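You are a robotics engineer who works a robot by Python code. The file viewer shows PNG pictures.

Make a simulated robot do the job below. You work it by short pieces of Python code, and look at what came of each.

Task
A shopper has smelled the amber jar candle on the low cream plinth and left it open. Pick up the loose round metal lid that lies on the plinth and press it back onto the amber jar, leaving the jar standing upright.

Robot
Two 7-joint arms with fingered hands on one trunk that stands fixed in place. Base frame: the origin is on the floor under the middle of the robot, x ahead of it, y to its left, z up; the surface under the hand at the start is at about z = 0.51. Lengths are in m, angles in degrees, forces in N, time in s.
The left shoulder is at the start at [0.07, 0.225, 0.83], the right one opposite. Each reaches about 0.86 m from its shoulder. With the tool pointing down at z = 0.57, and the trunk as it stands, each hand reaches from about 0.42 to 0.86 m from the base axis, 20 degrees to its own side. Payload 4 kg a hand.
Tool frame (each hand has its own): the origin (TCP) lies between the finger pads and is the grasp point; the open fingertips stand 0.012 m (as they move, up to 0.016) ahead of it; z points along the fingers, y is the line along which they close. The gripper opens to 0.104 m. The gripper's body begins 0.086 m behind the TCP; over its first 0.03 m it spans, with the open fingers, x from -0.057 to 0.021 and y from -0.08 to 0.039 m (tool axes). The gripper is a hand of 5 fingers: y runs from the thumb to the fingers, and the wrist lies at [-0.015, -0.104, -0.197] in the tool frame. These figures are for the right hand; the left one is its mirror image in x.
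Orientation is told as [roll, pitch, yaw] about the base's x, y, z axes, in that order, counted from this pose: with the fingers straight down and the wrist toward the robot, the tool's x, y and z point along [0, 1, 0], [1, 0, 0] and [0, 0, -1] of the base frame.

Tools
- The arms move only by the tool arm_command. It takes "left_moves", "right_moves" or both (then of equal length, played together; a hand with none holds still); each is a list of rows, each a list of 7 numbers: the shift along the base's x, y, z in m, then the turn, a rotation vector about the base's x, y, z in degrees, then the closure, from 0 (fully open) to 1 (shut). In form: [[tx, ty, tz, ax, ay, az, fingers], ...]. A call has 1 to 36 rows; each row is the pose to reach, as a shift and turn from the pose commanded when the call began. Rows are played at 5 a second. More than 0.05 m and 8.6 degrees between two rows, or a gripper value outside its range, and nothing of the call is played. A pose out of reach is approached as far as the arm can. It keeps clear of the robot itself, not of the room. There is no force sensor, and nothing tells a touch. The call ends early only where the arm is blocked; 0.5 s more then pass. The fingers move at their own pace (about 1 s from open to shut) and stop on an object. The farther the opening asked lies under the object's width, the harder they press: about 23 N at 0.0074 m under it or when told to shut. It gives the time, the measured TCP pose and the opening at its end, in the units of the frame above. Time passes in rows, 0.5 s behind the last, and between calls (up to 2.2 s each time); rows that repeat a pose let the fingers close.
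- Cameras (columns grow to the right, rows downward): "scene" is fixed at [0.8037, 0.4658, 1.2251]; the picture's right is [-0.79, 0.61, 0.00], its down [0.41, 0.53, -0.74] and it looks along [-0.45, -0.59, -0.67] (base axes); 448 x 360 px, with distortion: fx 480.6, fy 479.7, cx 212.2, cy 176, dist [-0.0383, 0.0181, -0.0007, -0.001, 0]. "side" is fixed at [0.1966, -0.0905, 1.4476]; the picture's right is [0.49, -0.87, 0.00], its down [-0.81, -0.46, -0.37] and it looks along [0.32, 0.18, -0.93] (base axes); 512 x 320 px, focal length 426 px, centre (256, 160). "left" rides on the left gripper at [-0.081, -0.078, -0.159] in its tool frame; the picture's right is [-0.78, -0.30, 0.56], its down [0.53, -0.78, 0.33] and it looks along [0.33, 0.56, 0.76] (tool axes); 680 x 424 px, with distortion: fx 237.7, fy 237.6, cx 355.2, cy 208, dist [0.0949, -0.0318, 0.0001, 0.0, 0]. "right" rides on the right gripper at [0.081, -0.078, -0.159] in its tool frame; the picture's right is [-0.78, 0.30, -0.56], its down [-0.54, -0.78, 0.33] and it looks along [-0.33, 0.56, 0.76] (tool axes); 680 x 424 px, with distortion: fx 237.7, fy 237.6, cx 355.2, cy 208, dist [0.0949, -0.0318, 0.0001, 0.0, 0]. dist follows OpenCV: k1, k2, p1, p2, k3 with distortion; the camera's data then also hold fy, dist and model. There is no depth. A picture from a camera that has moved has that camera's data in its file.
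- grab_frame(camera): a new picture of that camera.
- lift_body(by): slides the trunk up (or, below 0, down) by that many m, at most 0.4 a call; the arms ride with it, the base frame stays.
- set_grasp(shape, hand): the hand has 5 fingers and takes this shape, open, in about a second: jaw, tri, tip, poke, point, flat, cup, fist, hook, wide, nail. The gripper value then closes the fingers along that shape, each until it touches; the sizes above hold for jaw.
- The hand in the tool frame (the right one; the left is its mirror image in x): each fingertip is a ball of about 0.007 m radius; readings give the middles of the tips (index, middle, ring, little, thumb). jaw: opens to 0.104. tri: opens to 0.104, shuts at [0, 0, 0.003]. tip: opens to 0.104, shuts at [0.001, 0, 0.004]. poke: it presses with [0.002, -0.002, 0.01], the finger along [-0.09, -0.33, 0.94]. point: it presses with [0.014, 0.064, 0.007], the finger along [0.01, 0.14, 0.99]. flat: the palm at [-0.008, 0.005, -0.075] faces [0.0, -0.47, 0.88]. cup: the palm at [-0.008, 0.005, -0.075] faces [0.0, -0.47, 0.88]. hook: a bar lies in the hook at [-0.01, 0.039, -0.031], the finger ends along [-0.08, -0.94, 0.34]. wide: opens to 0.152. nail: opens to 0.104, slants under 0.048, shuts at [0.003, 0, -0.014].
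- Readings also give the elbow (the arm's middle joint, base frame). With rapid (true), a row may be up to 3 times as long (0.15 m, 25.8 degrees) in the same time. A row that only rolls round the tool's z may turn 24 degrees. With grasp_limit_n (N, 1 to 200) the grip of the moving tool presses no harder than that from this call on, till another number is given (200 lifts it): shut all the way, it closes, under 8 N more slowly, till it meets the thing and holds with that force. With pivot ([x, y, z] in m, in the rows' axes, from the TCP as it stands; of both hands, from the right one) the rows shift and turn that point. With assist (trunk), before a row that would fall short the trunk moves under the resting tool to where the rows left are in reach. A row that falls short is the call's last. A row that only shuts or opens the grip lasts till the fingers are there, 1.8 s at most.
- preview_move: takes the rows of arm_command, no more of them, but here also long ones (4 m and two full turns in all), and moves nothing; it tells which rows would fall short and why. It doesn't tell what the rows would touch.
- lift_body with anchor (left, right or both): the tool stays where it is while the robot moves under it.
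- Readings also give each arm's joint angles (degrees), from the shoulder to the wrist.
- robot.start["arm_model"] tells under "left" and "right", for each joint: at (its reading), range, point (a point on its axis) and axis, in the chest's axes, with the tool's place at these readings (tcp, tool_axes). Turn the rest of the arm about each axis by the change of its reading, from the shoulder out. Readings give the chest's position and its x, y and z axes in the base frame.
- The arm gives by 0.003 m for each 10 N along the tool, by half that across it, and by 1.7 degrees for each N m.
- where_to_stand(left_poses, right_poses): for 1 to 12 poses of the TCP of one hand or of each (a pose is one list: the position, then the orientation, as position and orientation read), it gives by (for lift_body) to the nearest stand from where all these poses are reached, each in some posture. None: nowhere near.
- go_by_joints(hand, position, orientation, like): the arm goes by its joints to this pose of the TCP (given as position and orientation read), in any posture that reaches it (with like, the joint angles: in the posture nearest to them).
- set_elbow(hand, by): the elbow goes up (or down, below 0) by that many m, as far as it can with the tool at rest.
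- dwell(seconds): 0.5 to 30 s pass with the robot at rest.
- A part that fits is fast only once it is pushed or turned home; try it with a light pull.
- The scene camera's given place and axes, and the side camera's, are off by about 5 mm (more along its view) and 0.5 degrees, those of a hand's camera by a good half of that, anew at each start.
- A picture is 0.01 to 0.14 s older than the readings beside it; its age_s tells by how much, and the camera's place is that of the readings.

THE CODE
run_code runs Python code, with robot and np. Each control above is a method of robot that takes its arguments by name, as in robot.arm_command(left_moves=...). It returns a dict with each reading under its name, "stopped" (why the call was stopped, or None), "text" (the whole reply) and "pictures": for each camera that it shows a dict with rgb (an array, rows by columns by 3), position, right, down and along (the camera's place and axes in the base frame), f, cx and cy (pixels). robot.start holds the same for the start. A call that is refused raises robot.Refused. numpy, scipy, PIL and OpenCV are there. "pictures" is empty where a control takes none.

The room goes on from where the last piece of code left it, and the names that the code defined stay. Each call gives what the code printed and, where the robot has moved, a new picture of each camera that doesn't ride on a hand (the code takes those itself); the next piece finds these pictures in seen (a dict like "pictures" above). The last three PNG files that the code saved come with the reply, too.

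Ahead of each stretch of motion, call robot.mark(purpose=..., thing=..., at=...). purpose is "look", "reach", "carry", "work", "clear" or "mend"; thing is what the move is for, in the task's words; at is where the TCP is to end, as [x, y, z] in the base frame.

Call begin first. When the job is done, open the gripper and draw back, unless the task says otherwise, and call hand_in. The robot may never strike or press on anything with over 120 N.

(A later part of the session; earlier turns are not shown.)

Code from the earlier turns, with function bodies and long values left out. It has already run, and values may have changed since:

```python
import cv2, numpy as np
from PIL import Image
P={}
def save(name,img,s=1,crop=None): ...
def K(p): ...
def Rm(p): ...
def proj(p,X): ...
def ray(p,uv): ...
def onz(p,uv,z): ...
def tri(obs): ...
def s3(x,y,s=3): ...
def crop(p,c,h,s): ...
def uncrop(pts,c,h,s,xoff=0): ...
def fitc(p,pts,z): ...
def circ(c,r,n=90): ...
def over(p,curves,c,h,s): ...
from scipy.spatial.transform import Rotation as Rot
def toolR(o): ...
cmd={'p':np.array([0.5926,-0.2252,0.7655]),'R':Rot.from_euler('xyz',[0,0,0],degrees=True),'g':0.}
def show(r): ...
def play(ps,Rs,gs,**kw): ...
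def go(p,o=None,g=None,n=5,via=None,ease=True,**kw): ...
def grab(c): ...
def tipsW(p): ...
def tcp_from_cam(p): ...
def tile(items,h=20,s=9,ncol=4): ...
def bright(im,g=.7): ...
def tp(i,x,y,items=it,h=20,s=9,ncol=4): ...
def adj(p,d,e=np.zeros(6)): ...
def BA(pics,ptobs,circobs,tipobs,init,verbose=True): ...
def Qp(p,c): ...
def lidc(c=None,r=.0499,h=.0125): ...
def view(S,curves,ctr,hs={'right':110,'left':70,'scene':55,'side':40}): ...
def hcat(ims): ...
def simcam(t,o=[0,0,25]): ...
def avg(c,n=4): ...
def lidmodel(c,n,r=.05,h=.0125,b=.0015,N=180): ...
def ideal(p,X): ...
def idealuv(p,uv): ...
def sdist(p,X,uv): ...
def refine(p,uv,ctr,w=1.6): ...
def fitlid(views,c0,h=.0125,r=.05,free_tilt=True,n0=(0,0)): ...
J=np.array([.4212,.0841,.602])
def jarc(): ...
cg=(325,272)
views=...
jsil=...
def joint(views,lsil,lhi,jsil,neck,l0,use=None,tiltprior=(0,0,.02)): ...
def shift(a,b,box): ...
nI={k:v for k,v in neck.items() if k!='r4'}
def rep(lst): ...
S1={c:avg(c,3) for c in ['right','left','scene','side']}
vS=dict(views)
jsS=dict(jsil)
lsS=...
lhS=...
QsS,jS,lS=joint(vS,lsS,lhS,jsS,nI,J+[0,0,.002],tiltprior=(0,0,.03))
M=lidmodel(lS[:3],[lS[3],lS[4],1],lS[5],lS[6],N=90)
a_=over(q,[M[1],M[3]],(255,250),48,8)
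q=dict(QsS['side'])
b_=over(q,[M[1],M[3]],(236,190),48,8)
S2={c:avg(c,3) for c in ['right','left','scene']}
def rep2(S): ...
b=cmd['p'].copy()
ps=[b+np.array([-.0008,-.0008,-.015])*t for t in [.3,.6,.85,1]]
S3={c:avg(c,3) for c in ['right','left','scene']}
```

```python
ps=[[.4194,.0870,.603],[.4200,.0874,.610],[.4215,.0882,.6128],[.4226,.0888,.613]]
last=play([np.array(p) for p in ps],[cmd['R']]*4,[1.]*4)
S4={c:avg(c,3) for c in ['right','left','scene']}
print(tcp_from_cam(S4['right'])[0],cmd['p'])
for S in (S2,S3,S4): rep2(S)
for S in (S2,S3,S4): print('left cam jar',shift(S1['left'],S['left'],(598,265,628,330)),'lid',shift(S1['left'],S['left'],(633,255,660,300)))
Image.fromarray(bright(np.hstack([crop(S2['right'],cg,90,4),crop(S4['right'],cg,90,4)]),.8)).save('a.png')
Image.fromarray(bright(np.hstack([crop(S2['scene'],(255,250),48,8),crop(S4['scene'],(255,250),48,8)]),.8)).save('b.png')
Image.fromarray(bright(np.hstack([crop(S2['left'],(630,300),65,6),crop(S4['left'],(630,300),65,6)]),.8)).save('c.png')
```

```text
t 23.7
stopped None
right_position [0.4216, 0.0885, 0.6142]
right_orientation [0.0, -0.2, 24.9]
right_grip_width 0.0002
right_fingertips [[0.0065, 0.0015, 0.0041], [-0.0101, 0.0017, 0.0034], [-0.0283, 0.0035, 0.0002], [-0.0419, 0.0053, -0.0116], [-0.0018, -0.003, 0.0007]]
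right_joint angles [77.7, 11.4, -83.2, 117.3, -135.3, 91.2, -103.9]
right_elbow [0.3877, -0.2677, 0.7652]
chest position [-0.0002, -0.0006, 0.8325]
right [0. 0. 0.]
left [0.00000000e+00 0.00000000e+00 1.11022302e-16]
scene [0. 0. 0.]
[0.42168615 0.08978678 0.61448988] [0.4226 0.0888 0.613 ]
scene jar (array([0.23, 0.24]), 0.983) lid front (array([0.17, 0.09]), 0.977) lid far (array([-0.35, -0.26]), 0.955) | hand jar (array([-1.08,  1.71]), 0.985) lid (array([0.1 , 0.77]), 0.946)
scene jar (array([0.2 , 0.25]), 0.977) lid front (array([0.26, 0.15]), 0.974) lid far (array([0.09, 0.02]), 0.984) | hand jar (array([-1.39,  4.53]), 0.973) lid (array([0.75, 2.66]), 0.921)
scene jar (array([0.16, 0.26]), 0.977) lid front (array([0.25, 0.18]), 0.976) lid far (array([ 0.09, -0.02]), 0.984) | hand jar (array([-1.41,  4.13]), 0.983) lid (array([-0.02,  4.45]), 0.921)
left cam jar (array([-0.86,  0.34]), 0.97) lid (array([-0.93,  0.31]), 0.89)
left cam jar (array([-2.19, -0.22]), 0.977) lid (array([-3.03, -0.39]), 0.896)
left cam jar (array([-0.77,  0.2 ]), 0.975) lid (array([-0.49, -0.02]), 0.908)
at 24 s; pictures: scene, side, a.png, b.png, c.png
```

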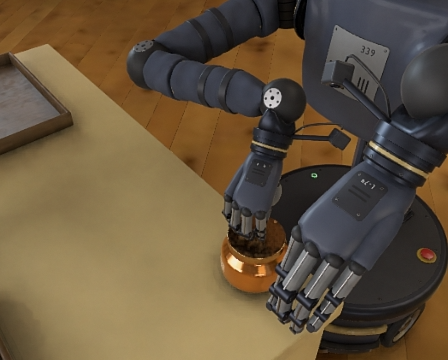

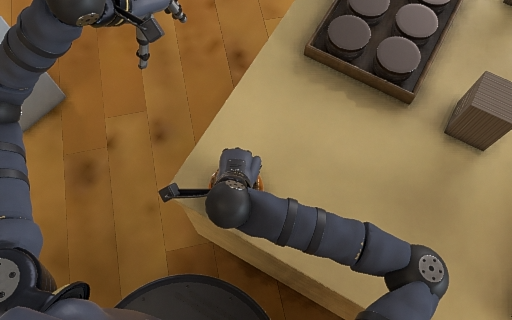

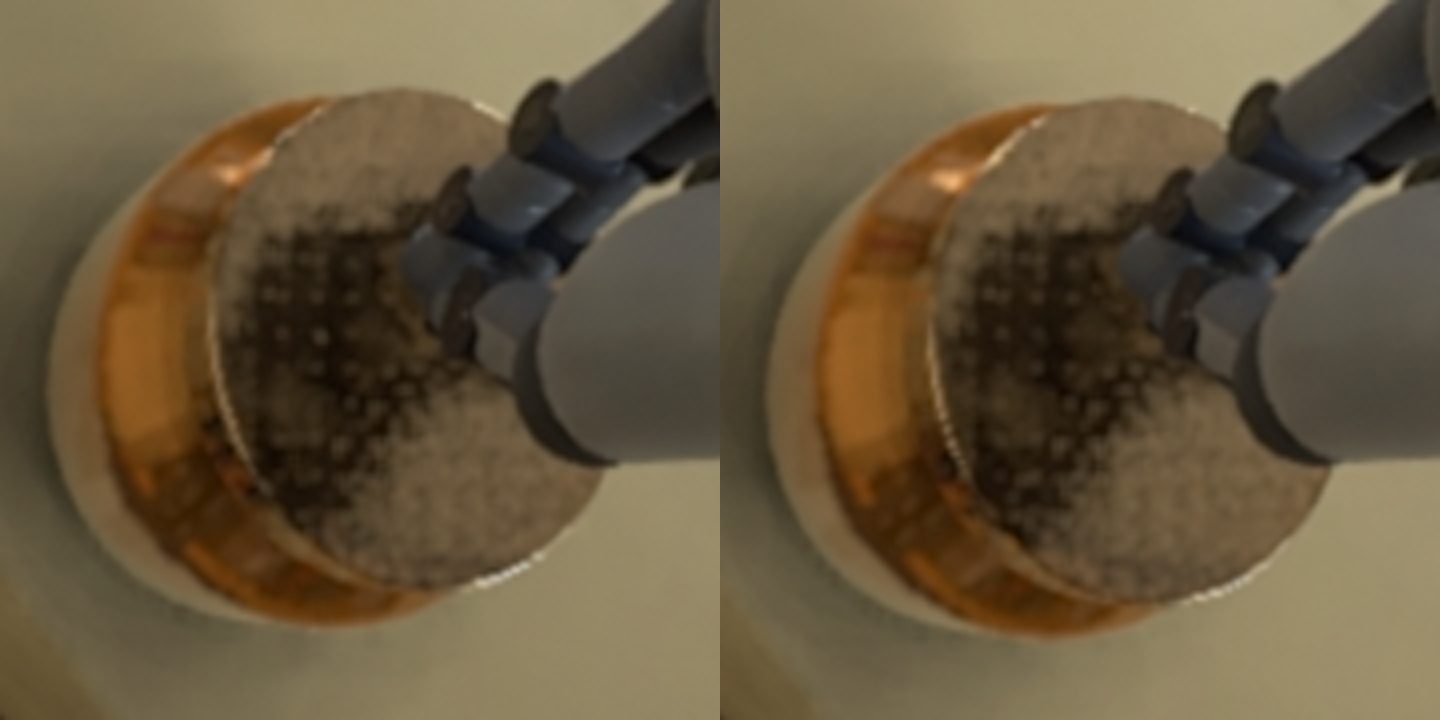

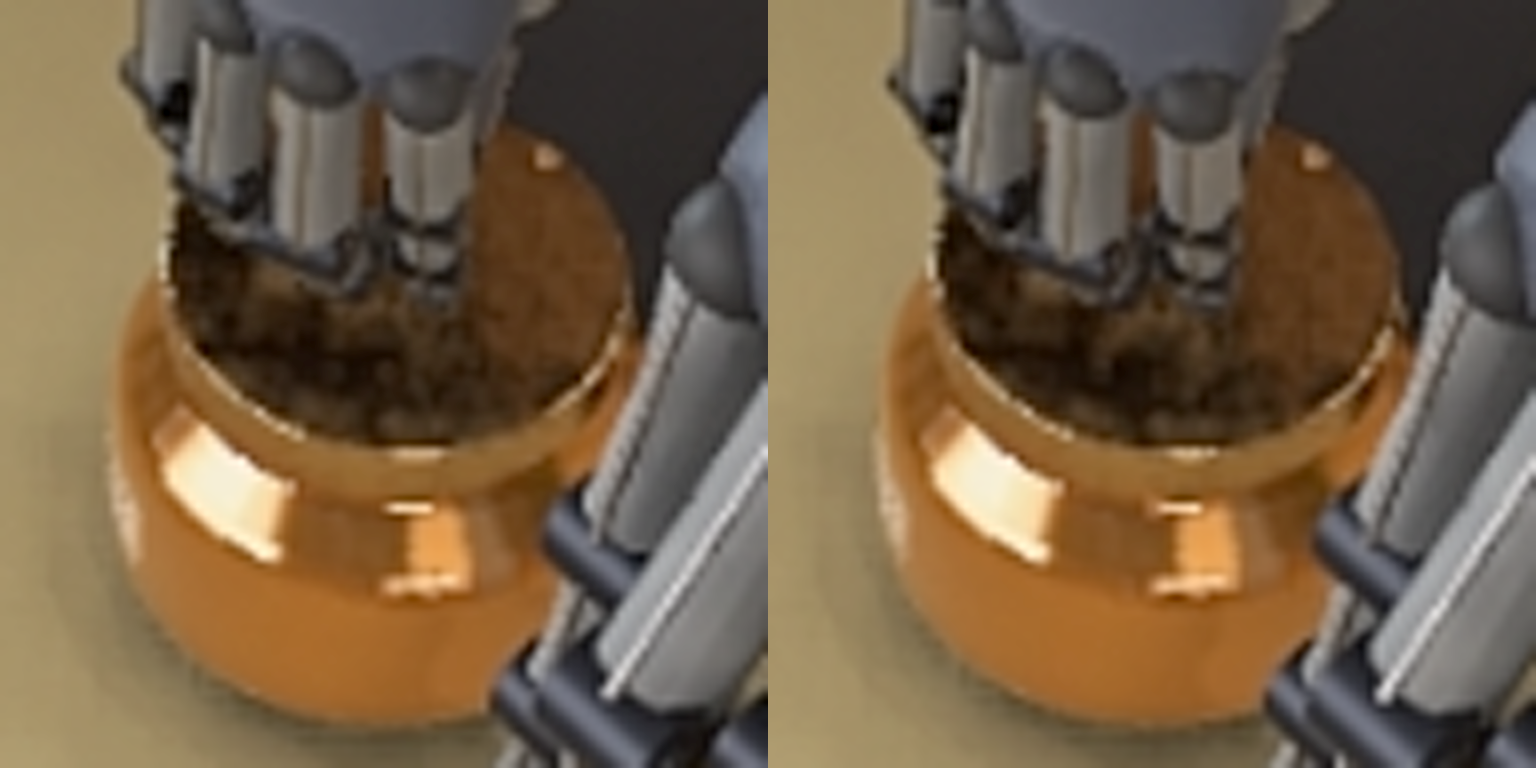

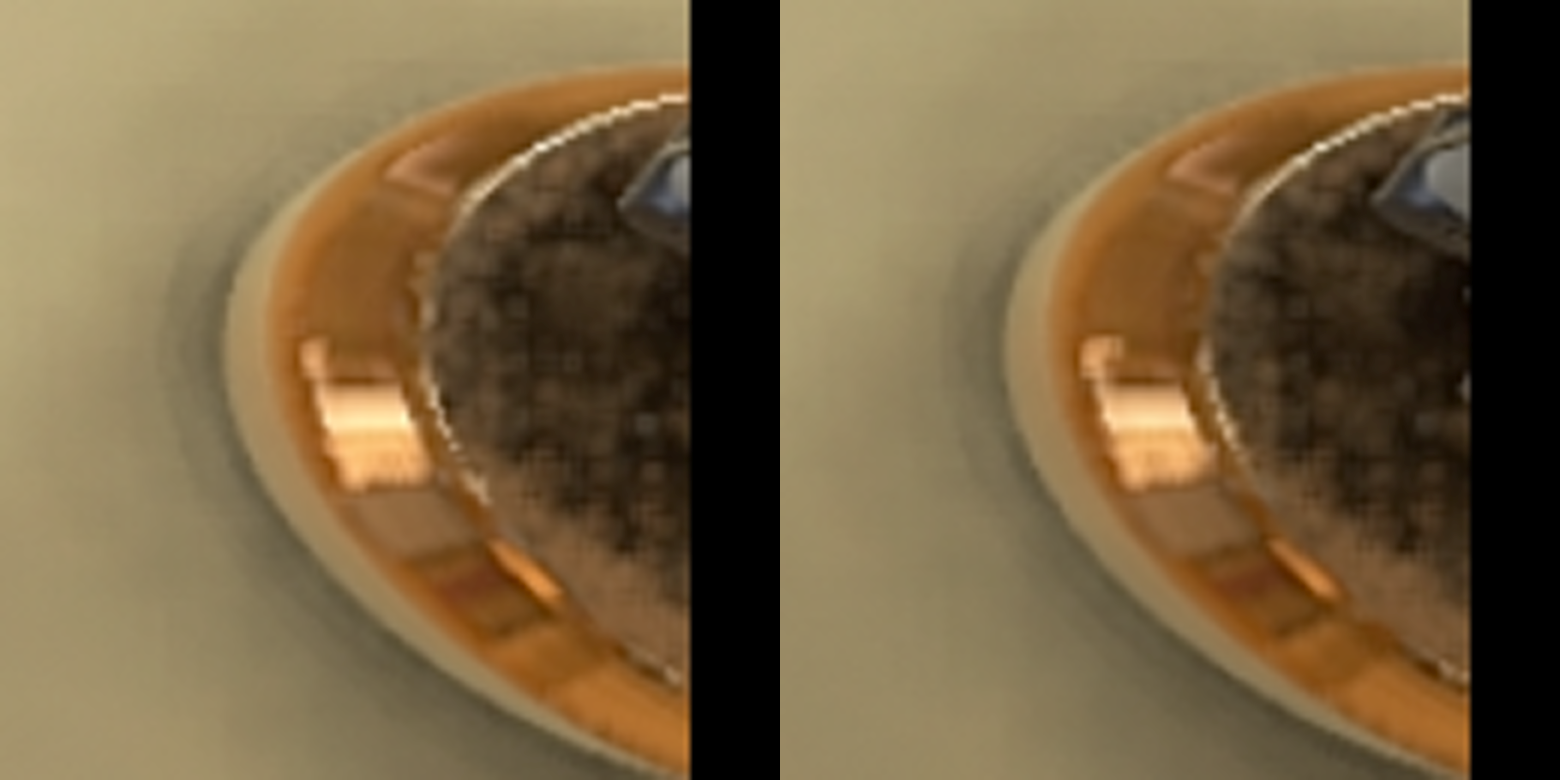

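```python
robot.mark(purpose='clear',thing='amber jar with its lid',at=[0.50,-0.09,0.73])
a=cmd['p'].copy();e=np.array([.50,-.09,.73]);via=np.array([a[0],a[1],.72])
s=np.arange(1,9)/8;s=.5*s+.5*(3*s**2-2*s**3)
ps=[(1-t)**2*a+2*t*(1-t)*via+t*t*e for t in s]
Rs=[Rot.from_euler('z',25-15*t*t,degrees=True) for t in s]
last=play(ps,Rs,[1,.9,.7,.5,.3,.1,0,0])
Z={c:avg(c,3) for c in ['scene','side','left','right']}
print('jar shift since start',shift(P['scene'],Z['scene'],(218,272,266,296)),shift(P['side'],Z['side'],(212,207,262,224)),'lid since press',shift(S3['scene'],Z['scene'],(232,250,280,262)))
Image.fromarray(bright(np.hstack([crop(Z['scene'],(255,250),48,8),crop(Z['side'],(236,190),48,8)]),.8)).save('a.png')
save('b.png',Z['right']['rgb'],2)
```

```text
t 25.7
stopped None
right_position [0.5019, -0.09, 0.7294]
right_orientation [0.3, 0.1, 10.1]
right_grip_width 0.1066
right_fingertips [[0.0062, 0.0623, 0.0002], [-0.0109, 0.0637, -0.0002], [-0.0285, 0.0653, -0.0028], [-0.0423, 0.0615, -0.0219], [-0.0008, -0.0647, -0.0004]]
right_joint angles [86.4, 36.9, -66.2, 118.7, -117.0, 95.9, -115.8]
right_elbow [0.3458, -0.4072, 0.815]
chest position [0.0005, 0.0, 0.8246]
scene [0. 0. 0.]
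side [0.00000000e+00 1.38777878e-17 2.22044605e-16]
left [0. 0. 0.]
right [0. 0. 0.]
jar shift since start (array([0.03, 0.29]), 0.978) (array([-0.19, -0.08]), 0.955) lid since press (array([-0.08, -0.11]), 0.972)
at 26 s; pictures: scene, side, a.png, b.png
```

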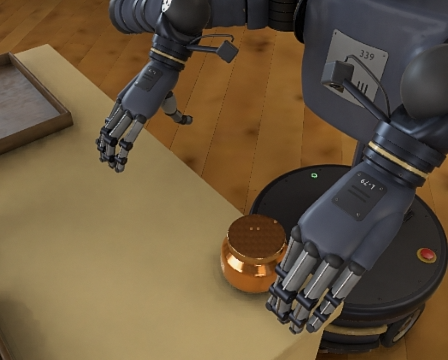

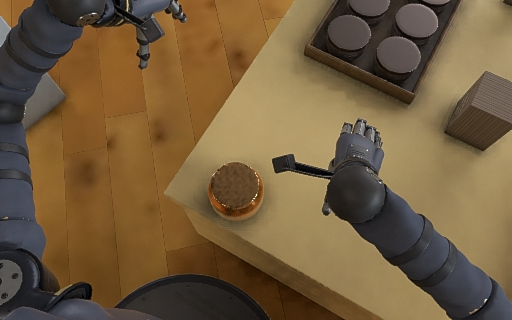

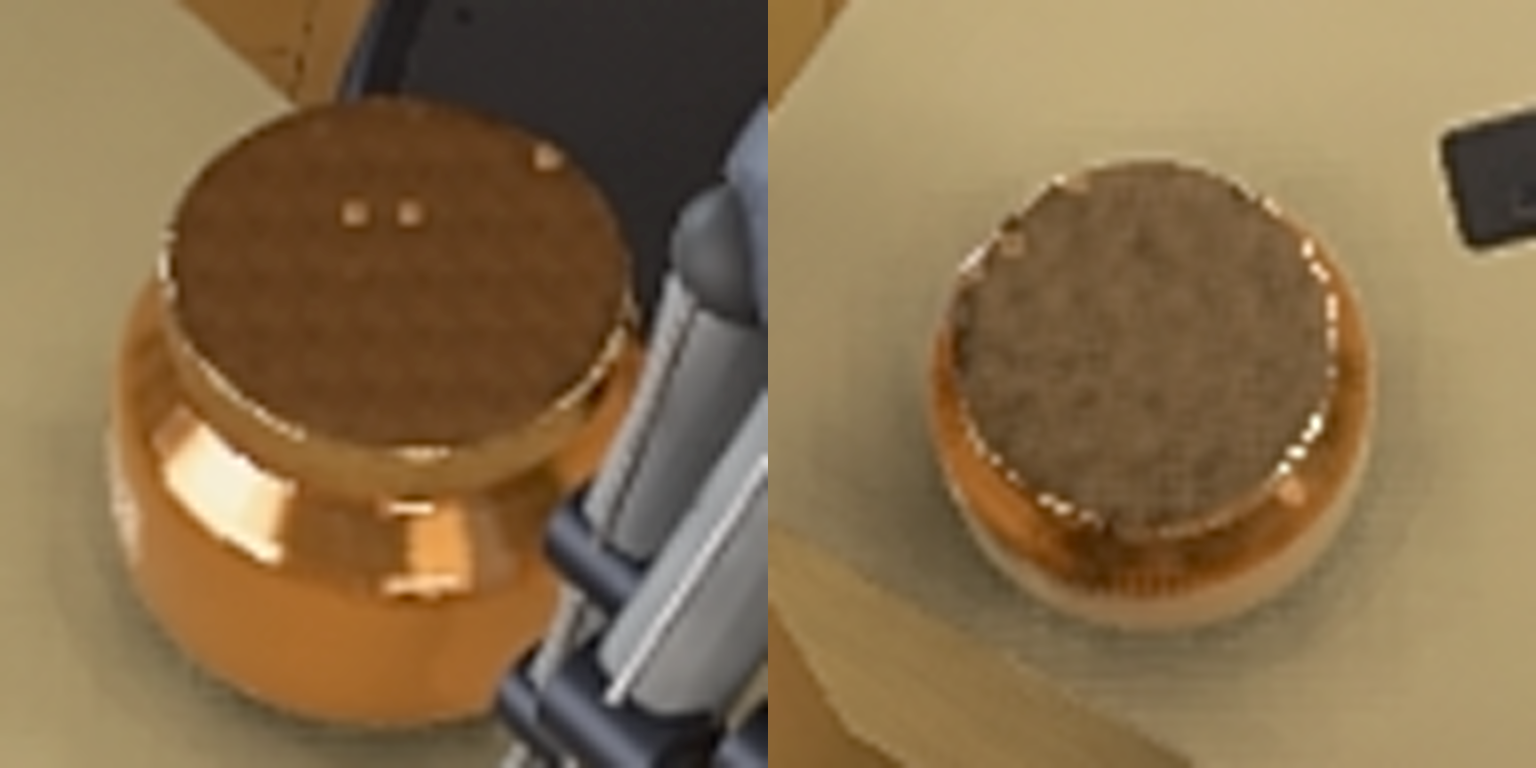

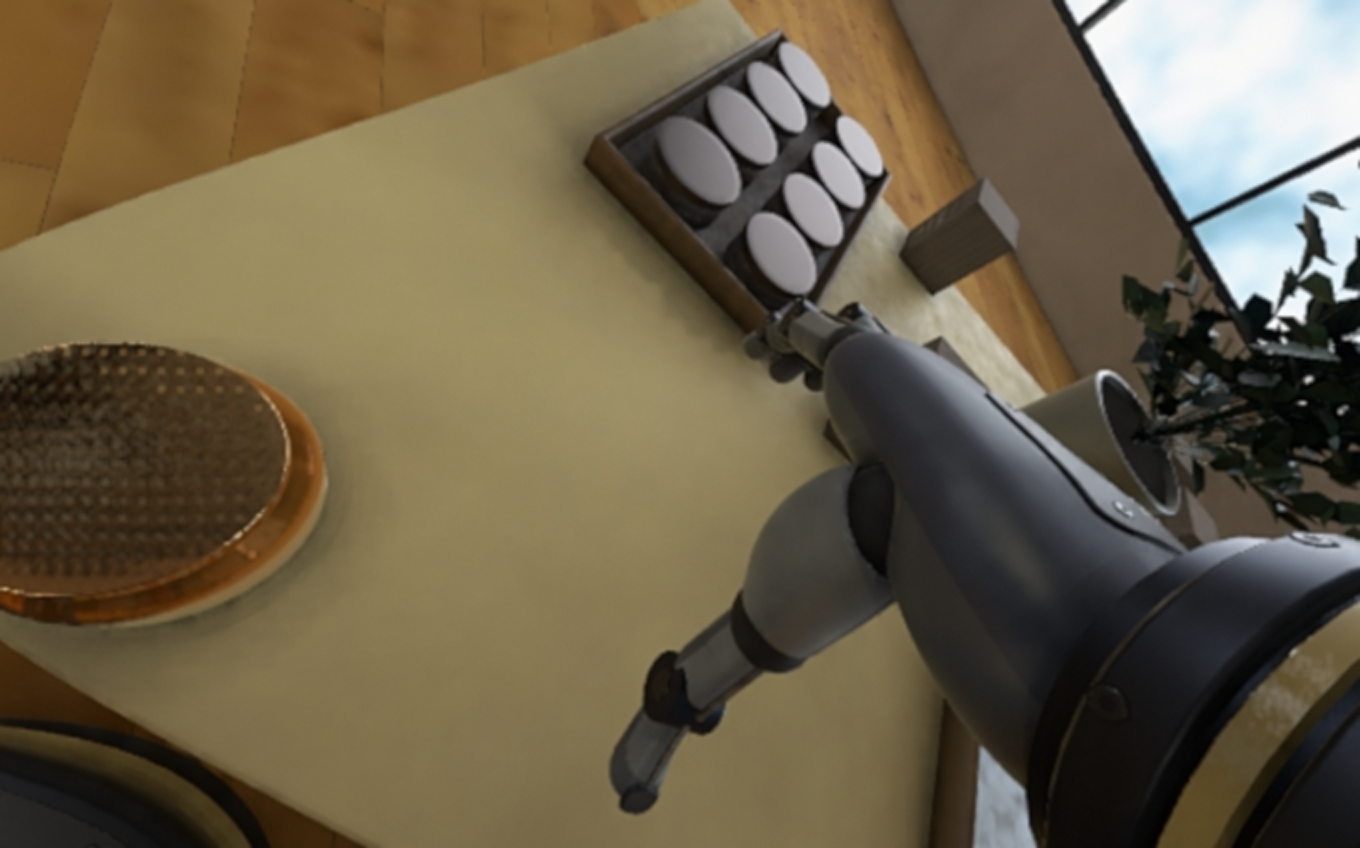

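Request:
hand_in()

```text
Handed in.
```

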